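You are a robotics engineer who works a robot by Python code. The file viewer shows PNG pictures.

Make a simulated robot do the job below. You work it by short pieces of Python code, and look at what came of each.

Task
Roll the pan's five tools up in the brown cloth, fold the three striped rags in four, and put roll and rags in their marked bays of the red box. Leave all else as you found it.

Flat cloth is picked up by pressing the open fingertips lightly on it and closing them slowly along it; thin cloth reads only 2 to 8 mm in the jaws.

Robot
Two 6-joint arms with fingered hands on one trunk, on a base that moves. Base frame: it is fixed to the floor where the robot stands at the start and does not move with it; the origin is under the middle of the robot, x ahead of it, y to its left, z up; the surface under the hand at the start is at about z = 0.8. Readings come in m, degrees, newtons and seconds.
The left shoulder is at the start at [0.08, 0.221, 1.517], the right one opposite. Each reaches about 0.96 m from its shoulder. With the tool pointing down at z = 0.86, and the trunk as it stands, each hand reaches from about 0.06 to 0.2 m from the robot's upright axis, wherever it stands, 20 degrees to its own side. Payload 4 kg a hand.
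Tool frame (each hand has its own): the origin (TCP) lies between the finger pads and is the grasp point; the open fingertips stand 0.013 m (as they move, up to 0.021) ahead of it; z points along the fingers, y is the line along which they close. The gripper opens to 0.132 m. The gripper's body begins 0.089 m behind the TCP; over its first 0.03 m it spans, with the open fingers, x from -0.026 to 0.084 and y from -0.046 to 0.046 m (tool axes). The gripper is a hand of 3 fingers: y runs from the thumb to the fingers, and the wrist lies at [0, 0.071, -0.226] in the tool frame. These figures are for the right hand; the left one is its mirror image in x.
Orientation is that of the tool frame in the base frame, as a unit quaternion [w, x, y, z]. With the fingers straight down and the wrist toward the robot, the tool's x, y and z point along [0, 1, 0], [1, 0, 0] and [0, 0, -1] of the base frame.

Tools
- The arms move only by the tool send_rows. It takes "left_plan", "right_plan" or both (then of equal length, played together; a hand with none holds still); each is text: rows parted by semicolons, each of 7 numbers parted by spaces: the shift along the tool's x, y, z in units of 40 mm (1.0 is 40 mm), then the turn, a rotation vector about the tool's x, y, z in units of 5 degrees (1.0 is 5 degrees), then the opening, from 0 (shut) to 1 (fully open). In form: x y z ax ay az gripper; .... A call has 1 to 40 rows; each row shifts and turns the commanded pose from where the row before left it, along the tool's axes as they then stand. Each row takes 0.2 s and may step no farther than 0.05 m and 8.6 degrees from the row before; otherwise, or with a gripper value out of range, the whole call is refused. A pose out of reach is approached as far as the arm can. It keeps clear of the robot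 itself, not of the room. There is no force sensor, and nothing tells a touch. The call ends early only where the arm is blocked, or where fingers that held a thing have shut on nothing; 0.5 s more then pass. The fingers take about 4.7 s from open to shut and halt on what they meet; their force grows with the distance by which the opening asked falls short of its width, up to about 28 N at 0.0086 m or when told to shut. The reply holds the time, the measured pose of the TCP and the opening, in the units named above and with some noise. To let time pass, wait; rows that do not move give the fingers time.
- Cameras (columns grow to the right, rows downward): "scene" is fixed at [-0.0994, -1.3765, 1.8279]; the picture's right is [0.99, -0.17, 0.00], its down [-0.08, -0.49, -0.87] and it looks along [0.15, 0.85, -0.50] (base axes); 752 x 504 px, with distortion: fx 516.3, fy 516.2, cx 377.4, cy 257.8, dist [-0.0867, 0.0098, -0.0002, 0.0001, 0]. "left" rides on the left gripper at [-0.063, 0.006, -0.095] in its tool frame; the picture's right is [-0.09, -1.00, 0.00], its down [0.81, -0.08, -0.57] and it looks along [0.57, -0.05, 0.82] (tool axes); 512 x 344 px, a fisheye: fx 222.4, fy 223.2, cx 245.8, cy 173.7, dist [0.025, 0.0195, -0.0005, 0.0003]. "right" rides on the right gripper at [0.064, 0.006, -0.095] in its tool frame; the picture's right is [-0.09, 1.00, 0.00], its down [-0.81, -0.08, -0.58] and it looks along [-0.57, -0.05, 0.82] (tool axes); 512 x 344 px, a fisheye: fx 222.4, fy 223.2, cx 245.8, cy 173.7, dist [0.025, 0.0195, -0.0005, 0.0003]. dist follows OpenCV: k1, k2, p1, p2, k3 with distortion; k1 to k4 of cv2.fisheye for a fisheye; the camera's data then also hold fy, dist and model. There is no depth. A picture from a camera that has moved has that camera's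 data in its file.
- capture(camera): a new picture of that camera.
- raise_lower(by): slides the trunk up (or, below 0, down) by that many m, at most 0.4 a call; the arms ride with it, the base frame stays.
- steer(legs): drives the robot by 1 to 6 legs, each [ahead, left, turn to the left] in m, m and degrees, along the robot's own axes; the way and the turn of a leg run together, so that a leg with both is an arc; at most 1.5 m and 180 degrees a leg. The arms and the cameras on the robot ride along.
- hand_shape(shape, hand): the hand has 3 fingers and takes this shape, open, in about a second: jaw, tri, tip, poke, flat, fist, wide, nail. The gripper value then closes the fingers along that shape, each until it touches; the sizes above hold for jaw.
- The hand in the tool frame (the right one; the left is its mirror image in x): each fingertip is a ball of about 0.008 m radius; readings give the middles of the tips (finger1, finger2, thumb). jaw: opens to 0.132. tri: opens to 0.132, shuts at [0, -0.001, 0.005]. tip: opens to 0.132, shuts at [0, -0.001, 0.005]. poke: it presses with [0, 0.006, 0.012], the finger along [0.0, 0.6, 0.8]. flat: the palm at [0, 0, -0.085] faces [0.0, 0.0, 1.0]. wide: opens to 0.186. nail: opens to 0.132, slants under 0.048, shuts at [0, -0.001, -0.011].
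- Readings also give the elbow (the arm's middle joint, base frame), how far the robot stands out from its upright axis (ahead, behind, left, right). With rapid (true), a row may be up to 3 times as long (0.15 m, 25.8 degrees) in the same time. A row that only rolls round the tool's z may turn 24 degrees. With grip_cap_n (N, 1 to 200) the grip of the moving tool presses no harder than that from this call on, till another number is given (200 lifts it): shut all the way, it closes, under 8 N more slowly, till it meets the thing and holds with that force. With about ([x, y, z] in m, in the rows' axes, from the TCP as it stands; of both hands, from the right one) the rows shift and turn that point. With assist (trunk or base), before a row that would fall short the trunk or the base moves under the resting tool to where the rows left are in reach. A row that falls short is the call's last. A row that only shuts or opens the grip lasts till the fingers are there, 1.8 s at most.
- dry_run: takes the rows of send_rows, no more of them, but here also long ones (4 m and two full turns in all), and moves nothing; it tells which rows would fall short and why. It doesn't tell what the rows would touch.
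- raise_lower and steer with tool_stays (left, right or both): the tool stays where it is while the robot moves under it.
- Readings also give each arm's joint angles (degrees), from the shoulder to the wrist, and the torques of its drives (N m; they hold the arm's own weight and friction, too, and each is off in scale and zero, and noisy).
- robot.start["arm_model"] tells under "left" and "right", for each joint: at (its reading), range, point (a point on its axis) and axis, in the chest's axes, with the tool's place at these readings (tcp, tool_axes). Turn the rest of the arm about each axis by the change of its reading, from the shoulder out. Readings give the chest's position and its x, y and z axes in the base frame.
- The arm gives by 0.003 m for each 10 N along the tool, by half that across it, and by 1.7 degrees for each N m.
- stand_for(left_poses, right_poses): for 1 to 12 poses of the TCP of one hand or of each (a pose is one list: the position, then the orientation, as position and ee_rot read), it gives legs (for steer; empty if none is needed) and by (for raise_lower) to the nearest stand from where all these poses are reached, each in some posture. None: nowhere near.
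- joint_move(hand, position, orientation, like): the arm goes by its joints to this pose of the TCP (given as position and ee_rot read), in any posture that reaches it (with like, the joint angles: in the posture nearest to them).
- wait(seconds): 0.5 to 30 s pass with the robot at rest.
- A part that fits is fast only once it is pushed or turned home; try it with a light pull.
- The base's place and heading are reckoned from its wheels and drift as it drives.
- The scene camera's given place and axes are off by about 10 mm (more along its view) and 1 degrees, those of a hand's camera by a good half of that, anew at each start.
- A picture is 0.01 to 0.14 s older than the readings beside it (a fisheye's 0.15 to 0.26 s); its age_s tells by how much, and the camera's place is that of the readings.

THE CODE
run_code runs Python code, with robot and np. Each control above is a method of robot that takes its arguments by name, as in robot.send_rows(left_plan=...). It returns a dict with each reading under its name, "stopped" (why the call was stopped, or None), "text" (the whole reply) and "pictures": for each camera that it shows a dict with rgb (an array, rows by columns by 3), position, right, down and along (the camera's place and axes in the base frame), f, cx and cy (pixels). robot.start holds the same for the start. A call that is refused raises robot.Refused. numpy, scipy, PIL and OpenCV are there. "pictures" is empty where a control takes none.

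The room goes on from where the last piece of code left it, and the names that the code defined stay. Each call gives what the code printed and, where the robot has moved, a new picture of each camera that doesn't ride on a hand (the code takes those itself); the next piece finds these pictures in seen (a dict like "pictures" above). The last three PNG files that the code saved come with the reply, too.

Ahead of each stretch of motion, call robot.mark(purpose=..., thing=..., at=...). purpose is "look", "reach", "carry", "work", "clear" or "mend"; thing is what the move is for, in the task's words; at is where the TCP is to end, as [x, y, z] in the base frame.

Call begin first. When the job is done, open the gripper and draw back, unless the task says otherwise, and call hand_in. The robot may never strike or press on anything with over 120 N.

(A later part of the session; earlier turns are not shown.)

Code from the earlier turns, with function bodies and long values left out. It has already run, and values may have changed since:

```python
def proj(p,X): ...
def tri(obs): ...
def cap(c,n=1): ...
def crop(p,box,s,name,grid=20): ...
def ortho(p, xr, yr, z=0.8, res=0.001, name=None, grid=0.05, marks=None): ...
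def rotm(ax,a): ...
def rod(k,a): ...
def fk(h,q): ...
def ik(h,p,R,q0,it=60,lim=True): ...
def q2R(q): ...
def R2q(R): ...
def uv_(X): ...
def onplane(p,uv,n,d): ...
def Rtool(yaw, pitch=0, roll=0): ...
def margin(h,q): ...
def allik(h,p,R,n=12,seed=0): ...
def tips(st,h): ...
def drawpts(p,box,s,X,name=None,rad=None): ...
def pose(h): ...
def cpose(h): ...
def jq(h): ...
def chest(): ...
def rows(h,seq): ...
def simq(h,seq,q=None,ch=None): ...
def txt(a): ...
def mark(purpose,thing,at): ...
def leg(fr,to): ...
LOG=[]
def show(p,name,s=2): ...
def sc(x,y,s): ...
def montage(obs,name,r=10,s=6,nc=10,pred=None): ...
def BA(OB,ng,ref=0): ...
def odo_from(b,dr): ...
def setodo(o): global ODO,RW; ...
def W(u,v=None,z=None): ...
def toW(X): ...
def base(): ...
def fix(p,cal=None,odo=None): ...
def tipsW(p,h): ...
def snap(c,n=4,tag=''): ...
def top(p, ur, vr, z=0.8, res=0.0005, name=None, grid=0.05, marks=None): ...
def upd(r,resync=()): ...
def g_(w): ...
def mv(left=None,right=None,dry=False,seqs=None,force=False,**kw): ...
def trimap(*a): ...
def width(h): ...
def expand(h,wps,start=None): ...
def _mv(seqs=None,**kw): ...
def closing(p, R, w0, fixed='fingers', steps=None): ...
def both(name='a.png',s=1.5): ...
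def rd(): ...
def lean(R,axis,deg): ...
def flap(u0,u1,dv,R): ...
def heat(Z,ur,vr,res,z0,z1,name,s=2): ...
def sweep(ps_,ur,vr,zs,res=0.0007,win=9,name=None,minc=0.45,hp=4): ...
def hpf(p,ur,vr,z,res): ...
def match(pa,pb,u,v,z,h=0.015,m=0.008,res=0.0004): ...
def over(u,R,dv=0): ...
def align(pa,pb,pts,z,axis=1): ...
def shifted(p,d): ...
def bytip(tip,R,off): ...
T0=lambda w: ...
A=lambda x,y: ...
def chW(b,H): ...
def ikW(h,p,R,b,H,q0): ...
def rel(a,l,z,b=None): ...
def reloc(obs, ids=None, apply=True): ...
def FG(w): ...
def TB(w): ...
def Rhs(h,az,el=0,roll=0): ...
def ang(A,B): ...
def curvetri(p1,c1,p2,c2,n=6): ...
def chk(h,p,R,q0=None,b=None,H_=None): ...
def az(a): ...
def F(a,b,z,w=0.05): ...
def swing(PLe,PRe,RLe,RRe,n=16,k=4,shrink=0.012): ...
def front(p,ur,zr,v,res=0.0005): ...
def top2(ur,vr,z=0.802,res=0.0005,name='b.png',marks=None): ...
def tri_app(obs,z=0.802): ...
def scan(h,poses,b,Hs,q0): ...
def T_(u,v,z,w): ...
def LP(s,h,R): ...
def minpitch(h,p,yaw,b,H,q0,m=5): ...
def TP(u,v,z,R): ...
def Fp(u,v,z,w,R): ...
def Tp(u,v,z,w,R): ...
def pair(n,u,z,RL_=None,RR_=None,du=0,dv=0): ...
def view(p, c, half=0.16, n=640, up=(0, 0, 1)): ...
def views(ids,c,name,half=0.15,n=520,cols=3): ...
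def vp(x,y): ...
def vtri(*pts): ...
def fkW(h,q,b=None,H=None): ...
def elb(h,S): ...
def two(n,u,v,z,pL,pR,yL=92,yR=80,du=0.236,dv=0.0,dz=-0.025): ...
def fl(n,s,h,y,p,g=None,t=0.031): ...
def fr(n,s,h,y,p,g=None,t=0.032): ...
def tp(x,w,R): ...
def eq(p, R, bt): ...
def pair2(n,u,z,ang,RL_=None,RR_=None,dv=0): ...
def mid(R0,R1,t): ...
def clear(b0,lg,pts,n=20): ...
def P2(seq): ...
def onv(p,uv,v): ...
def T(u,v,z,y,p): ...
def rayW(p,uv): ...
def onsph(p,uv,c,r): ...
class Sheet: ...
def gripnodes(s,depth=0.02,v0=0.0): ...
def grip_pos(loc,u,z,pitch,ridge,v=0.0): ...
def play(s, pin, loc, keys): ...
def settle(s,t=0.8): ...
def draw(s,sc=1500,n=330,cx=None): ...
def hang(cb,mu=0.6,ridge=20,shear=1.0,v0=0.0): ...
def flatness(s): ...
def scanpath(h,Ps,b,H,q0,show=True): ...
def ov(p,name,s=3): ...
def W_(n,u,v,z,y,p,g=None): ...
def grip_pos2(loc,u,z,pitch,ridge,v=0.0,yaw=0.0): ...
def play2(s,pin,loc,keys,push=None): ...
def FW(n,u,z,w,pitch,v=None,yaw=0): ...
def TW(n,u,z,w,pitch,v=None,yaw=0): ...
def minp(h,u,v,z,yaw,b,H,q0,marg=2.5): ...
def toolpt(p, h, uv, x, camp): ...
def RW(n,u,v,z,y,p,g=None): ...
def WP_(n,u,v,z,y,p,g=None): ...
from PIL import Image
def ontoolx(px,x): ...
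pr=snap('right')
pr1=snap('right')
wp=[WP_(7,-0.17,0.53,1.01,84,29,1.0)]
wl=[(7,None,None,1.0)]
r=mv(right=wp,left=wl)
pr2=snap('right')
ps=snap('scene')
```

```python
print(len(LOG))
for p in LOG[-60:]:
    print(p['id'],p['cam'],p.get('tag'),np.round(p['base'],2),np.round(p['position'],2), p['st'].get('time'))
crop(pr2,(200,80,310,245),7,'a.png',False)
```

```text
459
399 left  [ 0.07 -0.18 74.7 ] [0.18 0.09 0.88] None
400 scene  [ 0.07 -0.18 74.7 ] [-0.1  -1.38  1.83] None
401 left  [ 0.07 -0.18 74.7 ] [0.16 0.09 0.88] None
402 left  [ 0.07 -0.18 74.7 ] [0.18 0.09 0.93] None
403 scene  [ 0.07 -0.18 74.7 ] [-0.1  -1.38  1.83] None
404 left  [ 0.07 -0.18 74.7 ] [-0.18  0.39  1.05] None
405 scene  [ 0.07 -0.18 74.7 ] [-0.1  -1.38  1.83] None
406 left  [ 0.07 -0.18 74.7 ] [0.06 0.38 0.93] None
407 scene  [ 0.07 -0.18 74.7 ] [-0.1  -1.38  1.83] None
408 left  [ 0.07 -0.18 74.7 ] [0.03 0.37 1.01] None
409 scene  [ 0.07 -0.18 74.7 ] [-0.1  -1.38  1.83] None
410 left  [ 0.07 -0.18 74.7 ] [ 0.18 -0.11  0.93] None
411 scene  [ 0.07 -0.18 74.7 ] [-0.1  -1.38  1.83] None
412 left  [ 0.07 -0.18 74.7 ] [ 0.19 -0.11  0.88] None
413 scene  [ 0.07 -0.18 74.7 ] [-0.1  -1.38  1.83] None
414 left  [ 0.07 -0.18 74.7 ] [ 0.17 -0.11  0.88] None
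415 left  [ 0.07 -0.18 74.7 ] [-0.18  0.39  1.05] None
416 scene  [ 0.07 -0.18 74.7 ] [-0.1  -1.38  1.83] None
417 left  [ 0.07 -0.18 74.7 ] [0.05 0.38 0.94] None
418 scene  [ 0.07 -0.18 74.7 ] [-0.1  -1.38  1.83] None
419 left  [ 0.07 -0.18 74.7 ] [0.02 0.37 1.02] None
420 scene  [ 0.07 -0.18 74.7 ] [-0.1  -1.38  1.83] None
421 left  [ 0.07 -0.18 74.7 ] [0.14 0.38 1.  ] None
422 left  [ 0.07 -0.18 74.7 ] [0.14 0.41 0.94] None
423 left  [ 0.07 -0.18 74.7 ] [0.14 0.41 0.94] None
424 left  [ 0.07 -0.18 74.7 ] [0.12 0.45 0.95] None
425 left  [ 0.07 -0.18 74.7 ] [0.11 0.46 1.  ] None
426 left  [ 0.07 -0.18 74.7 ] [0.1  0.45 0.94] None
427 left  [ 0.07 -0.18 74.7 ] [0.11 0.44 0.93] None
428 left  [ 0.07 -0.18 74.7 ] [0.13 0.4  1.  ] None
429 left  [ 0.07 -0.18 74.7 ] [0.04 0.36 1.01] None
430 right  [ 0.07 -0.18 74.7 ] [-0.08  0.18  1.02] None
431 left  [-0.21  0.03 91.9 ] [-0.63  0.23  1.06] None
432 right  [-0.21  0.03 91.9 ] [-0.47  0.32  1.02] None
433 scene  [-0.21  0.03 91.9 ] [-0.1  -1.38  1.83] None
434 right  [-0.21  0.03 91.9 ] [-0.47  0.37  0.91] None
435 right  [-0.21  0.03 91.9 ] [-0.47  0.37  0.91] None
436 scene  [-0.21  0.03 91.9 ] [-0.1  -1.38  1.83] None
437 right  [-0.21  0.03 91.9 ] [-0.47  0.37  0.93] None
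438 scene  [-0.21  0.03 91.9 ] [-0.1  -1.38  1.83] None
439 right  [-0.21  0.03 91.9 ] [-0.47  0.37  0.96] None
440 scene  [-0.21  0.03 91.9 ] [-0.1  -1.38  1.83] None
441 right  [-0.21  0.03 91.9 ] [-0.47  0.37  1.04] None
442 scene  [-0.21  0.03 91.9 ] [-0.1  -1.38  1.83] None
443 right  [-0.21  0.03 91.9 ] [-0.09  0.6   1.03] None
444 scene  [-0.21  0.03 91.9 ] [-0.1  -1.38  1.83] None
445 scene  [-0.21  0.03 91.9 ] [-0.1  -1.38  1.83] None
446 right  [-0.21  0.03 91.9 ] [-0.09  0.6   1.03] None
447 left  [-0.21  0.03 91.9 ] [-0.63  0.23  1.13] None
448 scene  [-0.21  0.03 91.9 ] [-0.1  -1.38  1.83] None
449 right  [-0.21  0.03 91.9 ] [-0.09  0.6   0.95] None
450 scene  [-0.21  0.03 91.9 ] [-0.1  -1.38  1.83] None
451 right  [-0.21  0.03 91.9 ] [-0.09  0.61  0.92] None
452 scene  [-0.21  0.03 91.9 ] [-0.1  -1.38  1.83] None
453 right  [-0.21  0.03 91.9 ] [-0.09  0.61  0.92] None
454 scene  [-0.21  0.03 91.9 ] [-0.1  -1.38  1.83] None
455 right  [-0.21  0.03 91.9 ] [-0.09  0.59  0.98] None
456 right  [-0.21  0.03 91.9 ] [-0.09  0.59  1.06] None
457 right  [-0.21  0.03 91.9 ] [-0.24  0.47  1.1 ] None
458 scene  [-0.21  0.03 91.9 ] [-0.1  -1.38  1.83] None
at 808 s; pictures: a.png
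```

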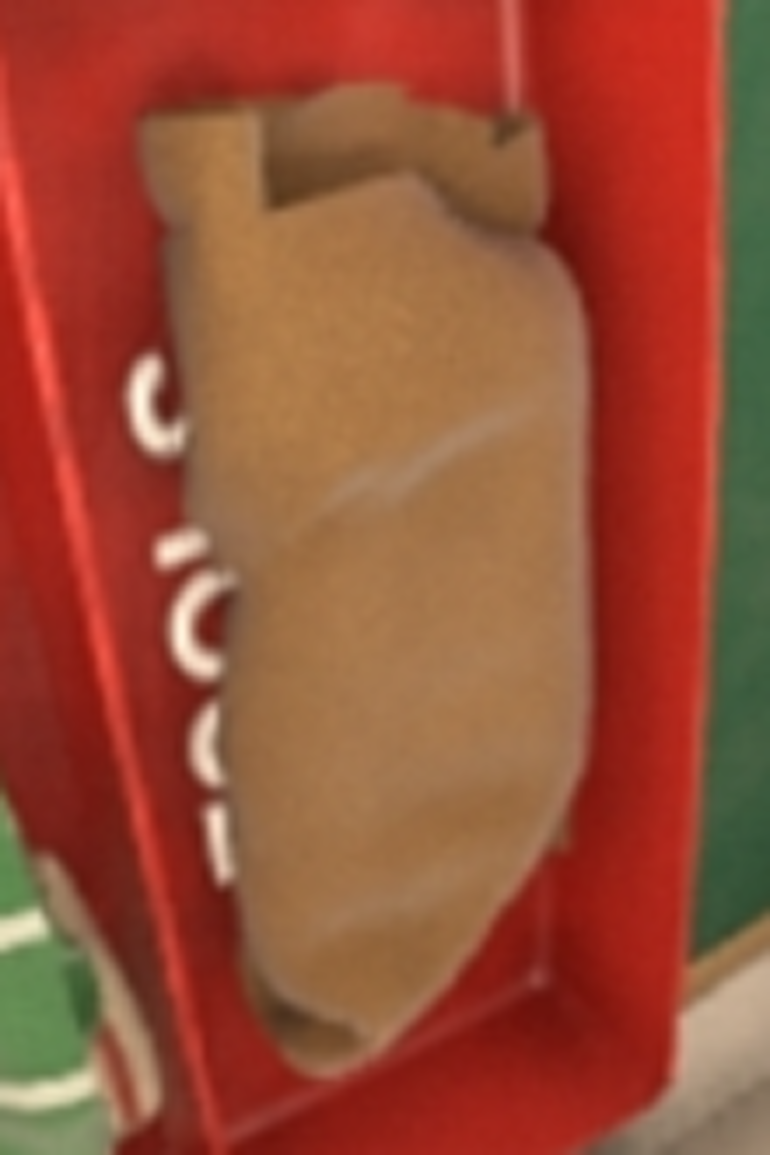

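```python
ims=[LOG[i]['rgb'] for i in (432,434,441,457)]
Image.fromarray(np.vstack([np.hstack(ims[:2]),np.hstack(ims[2:])])).resize((1536,1032),Image.LANCZOS).save('a.png')
try:
    top(fix(LOG[432]),(-0.65,-0.15),(0.2,0.6),z=0.83,res=0.0005,name='b.png')
except Exception as e: print(e)
s0=robot.start['pictures']['scene']['rgb']
Image.fromarray(np.vstack([s0,ps['rgb']])).resize((1128,1512),Image.LANCZOS).save('c.png')
```

```text
at 808 s; pictures: a.png, b.png, c.png
```

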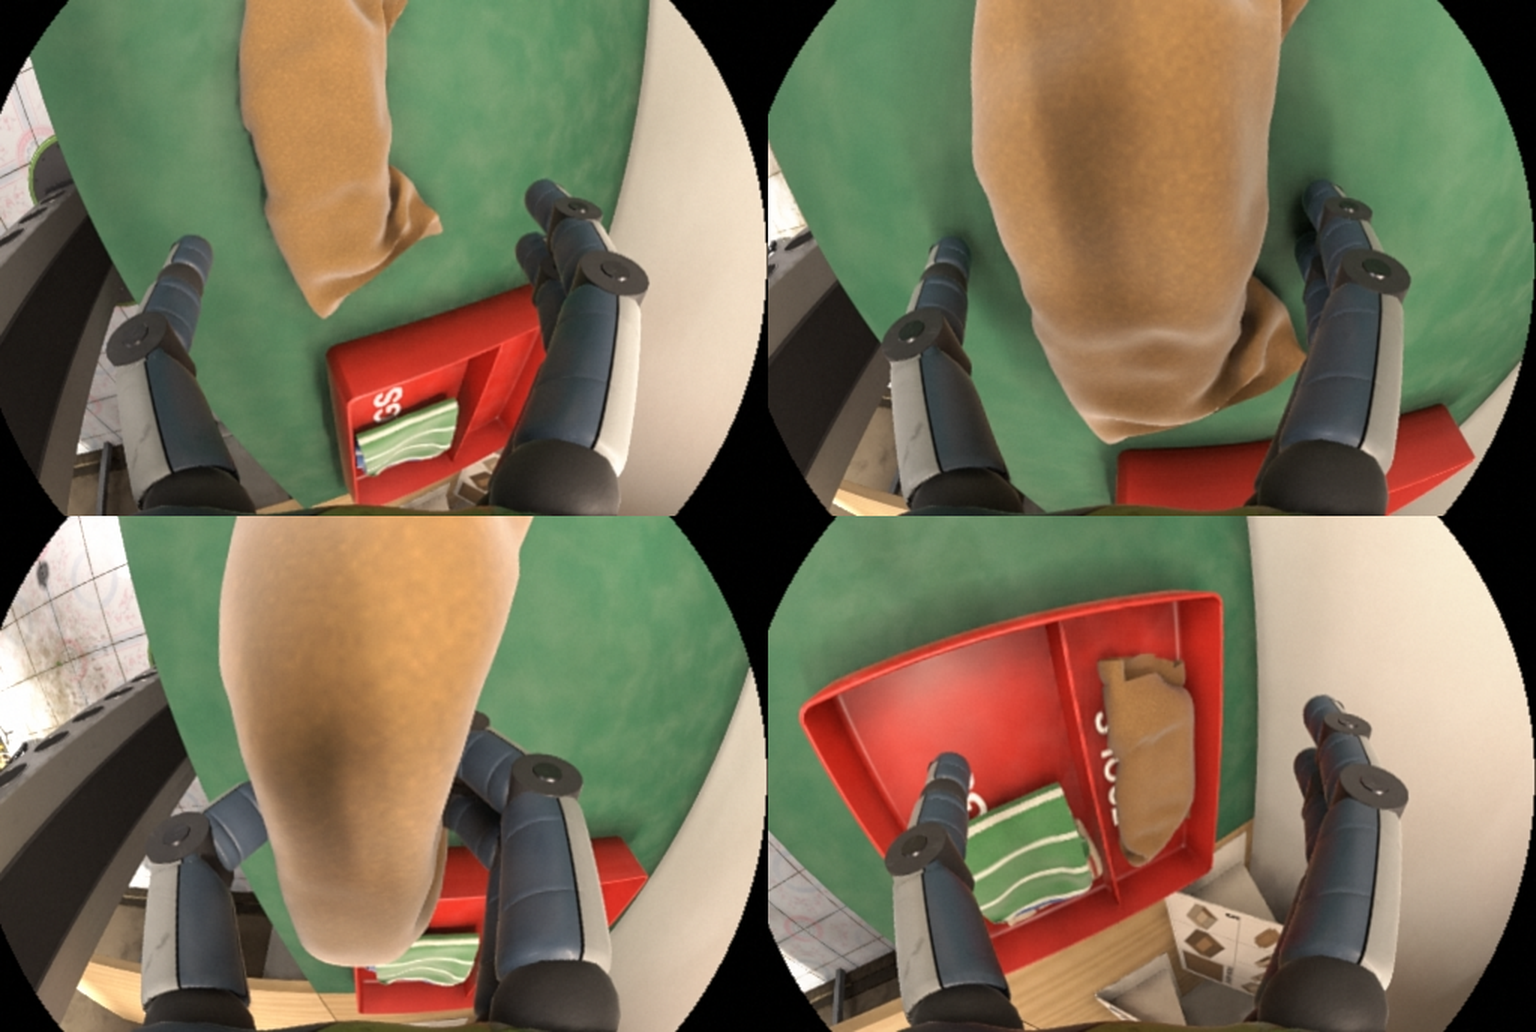

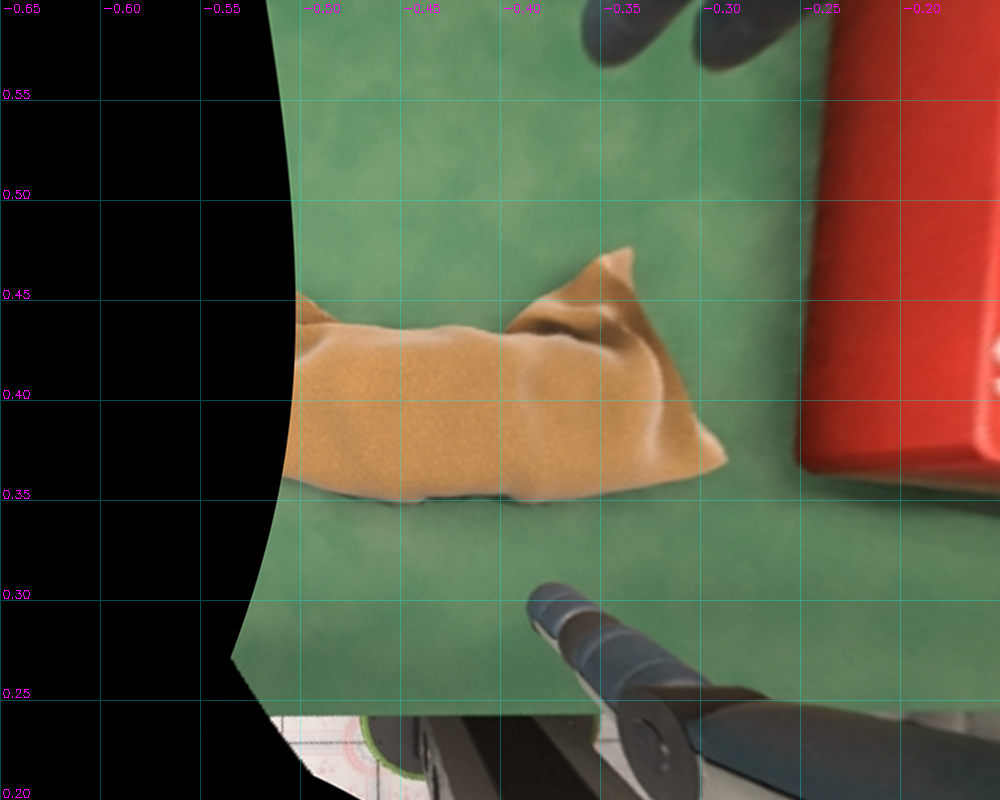

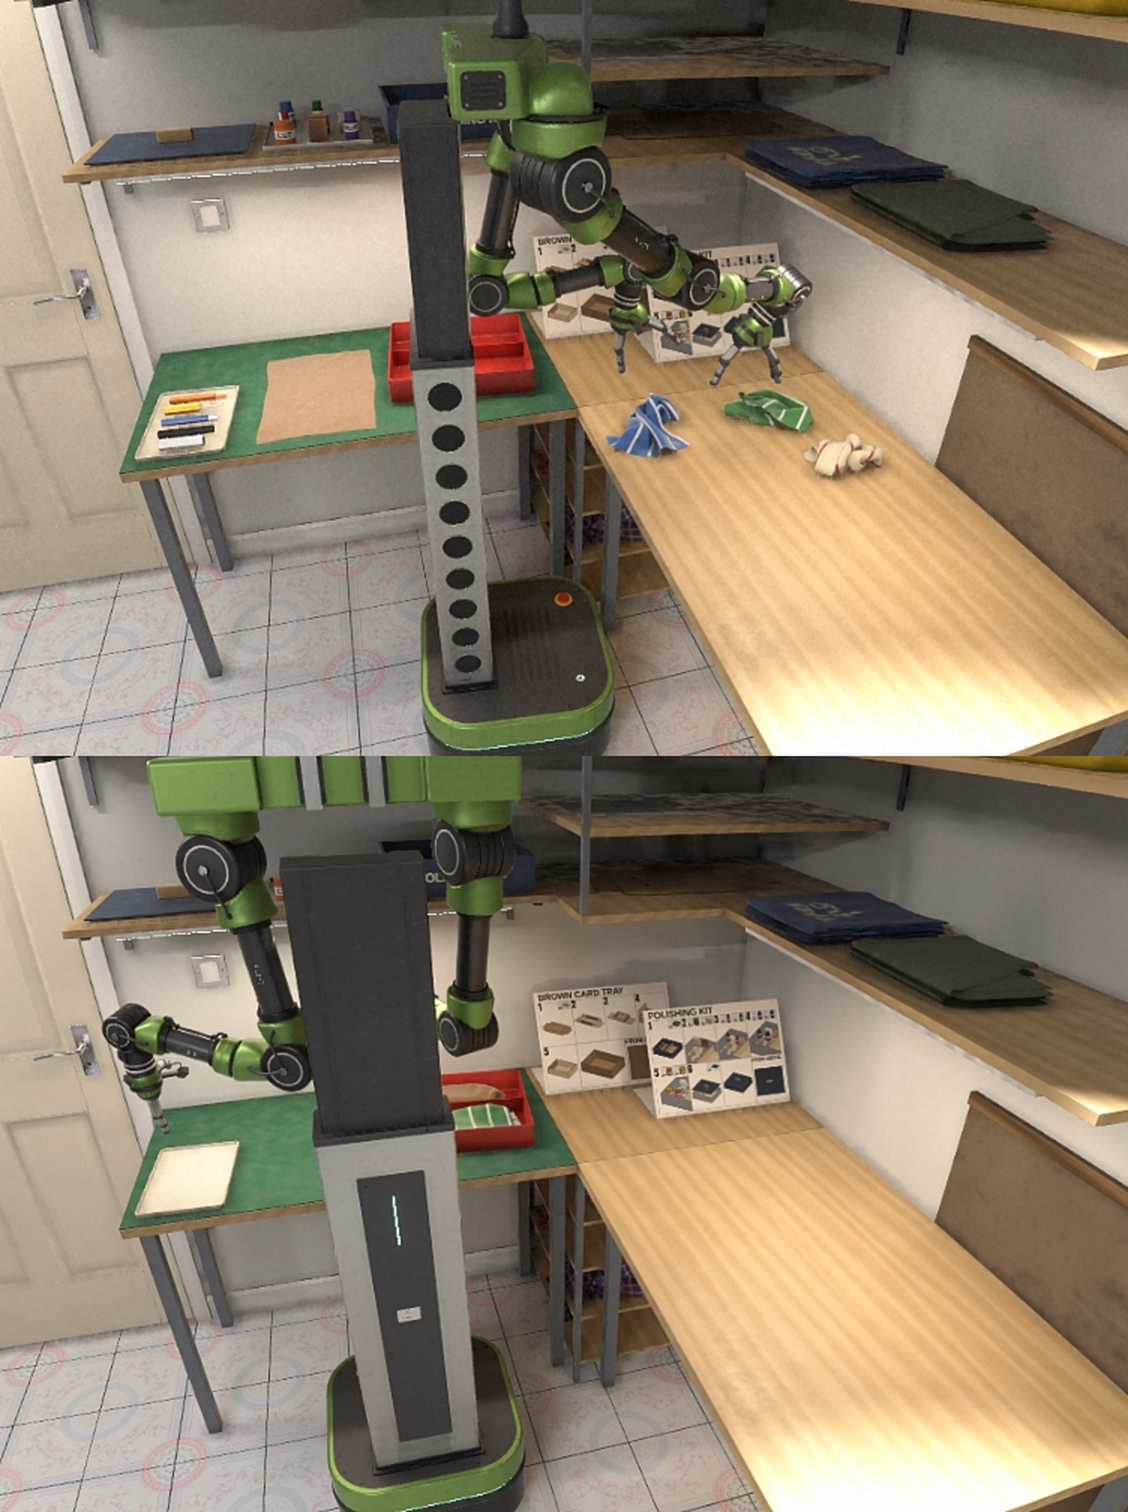

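Request:
hand_in()

```text
Handed in.
```

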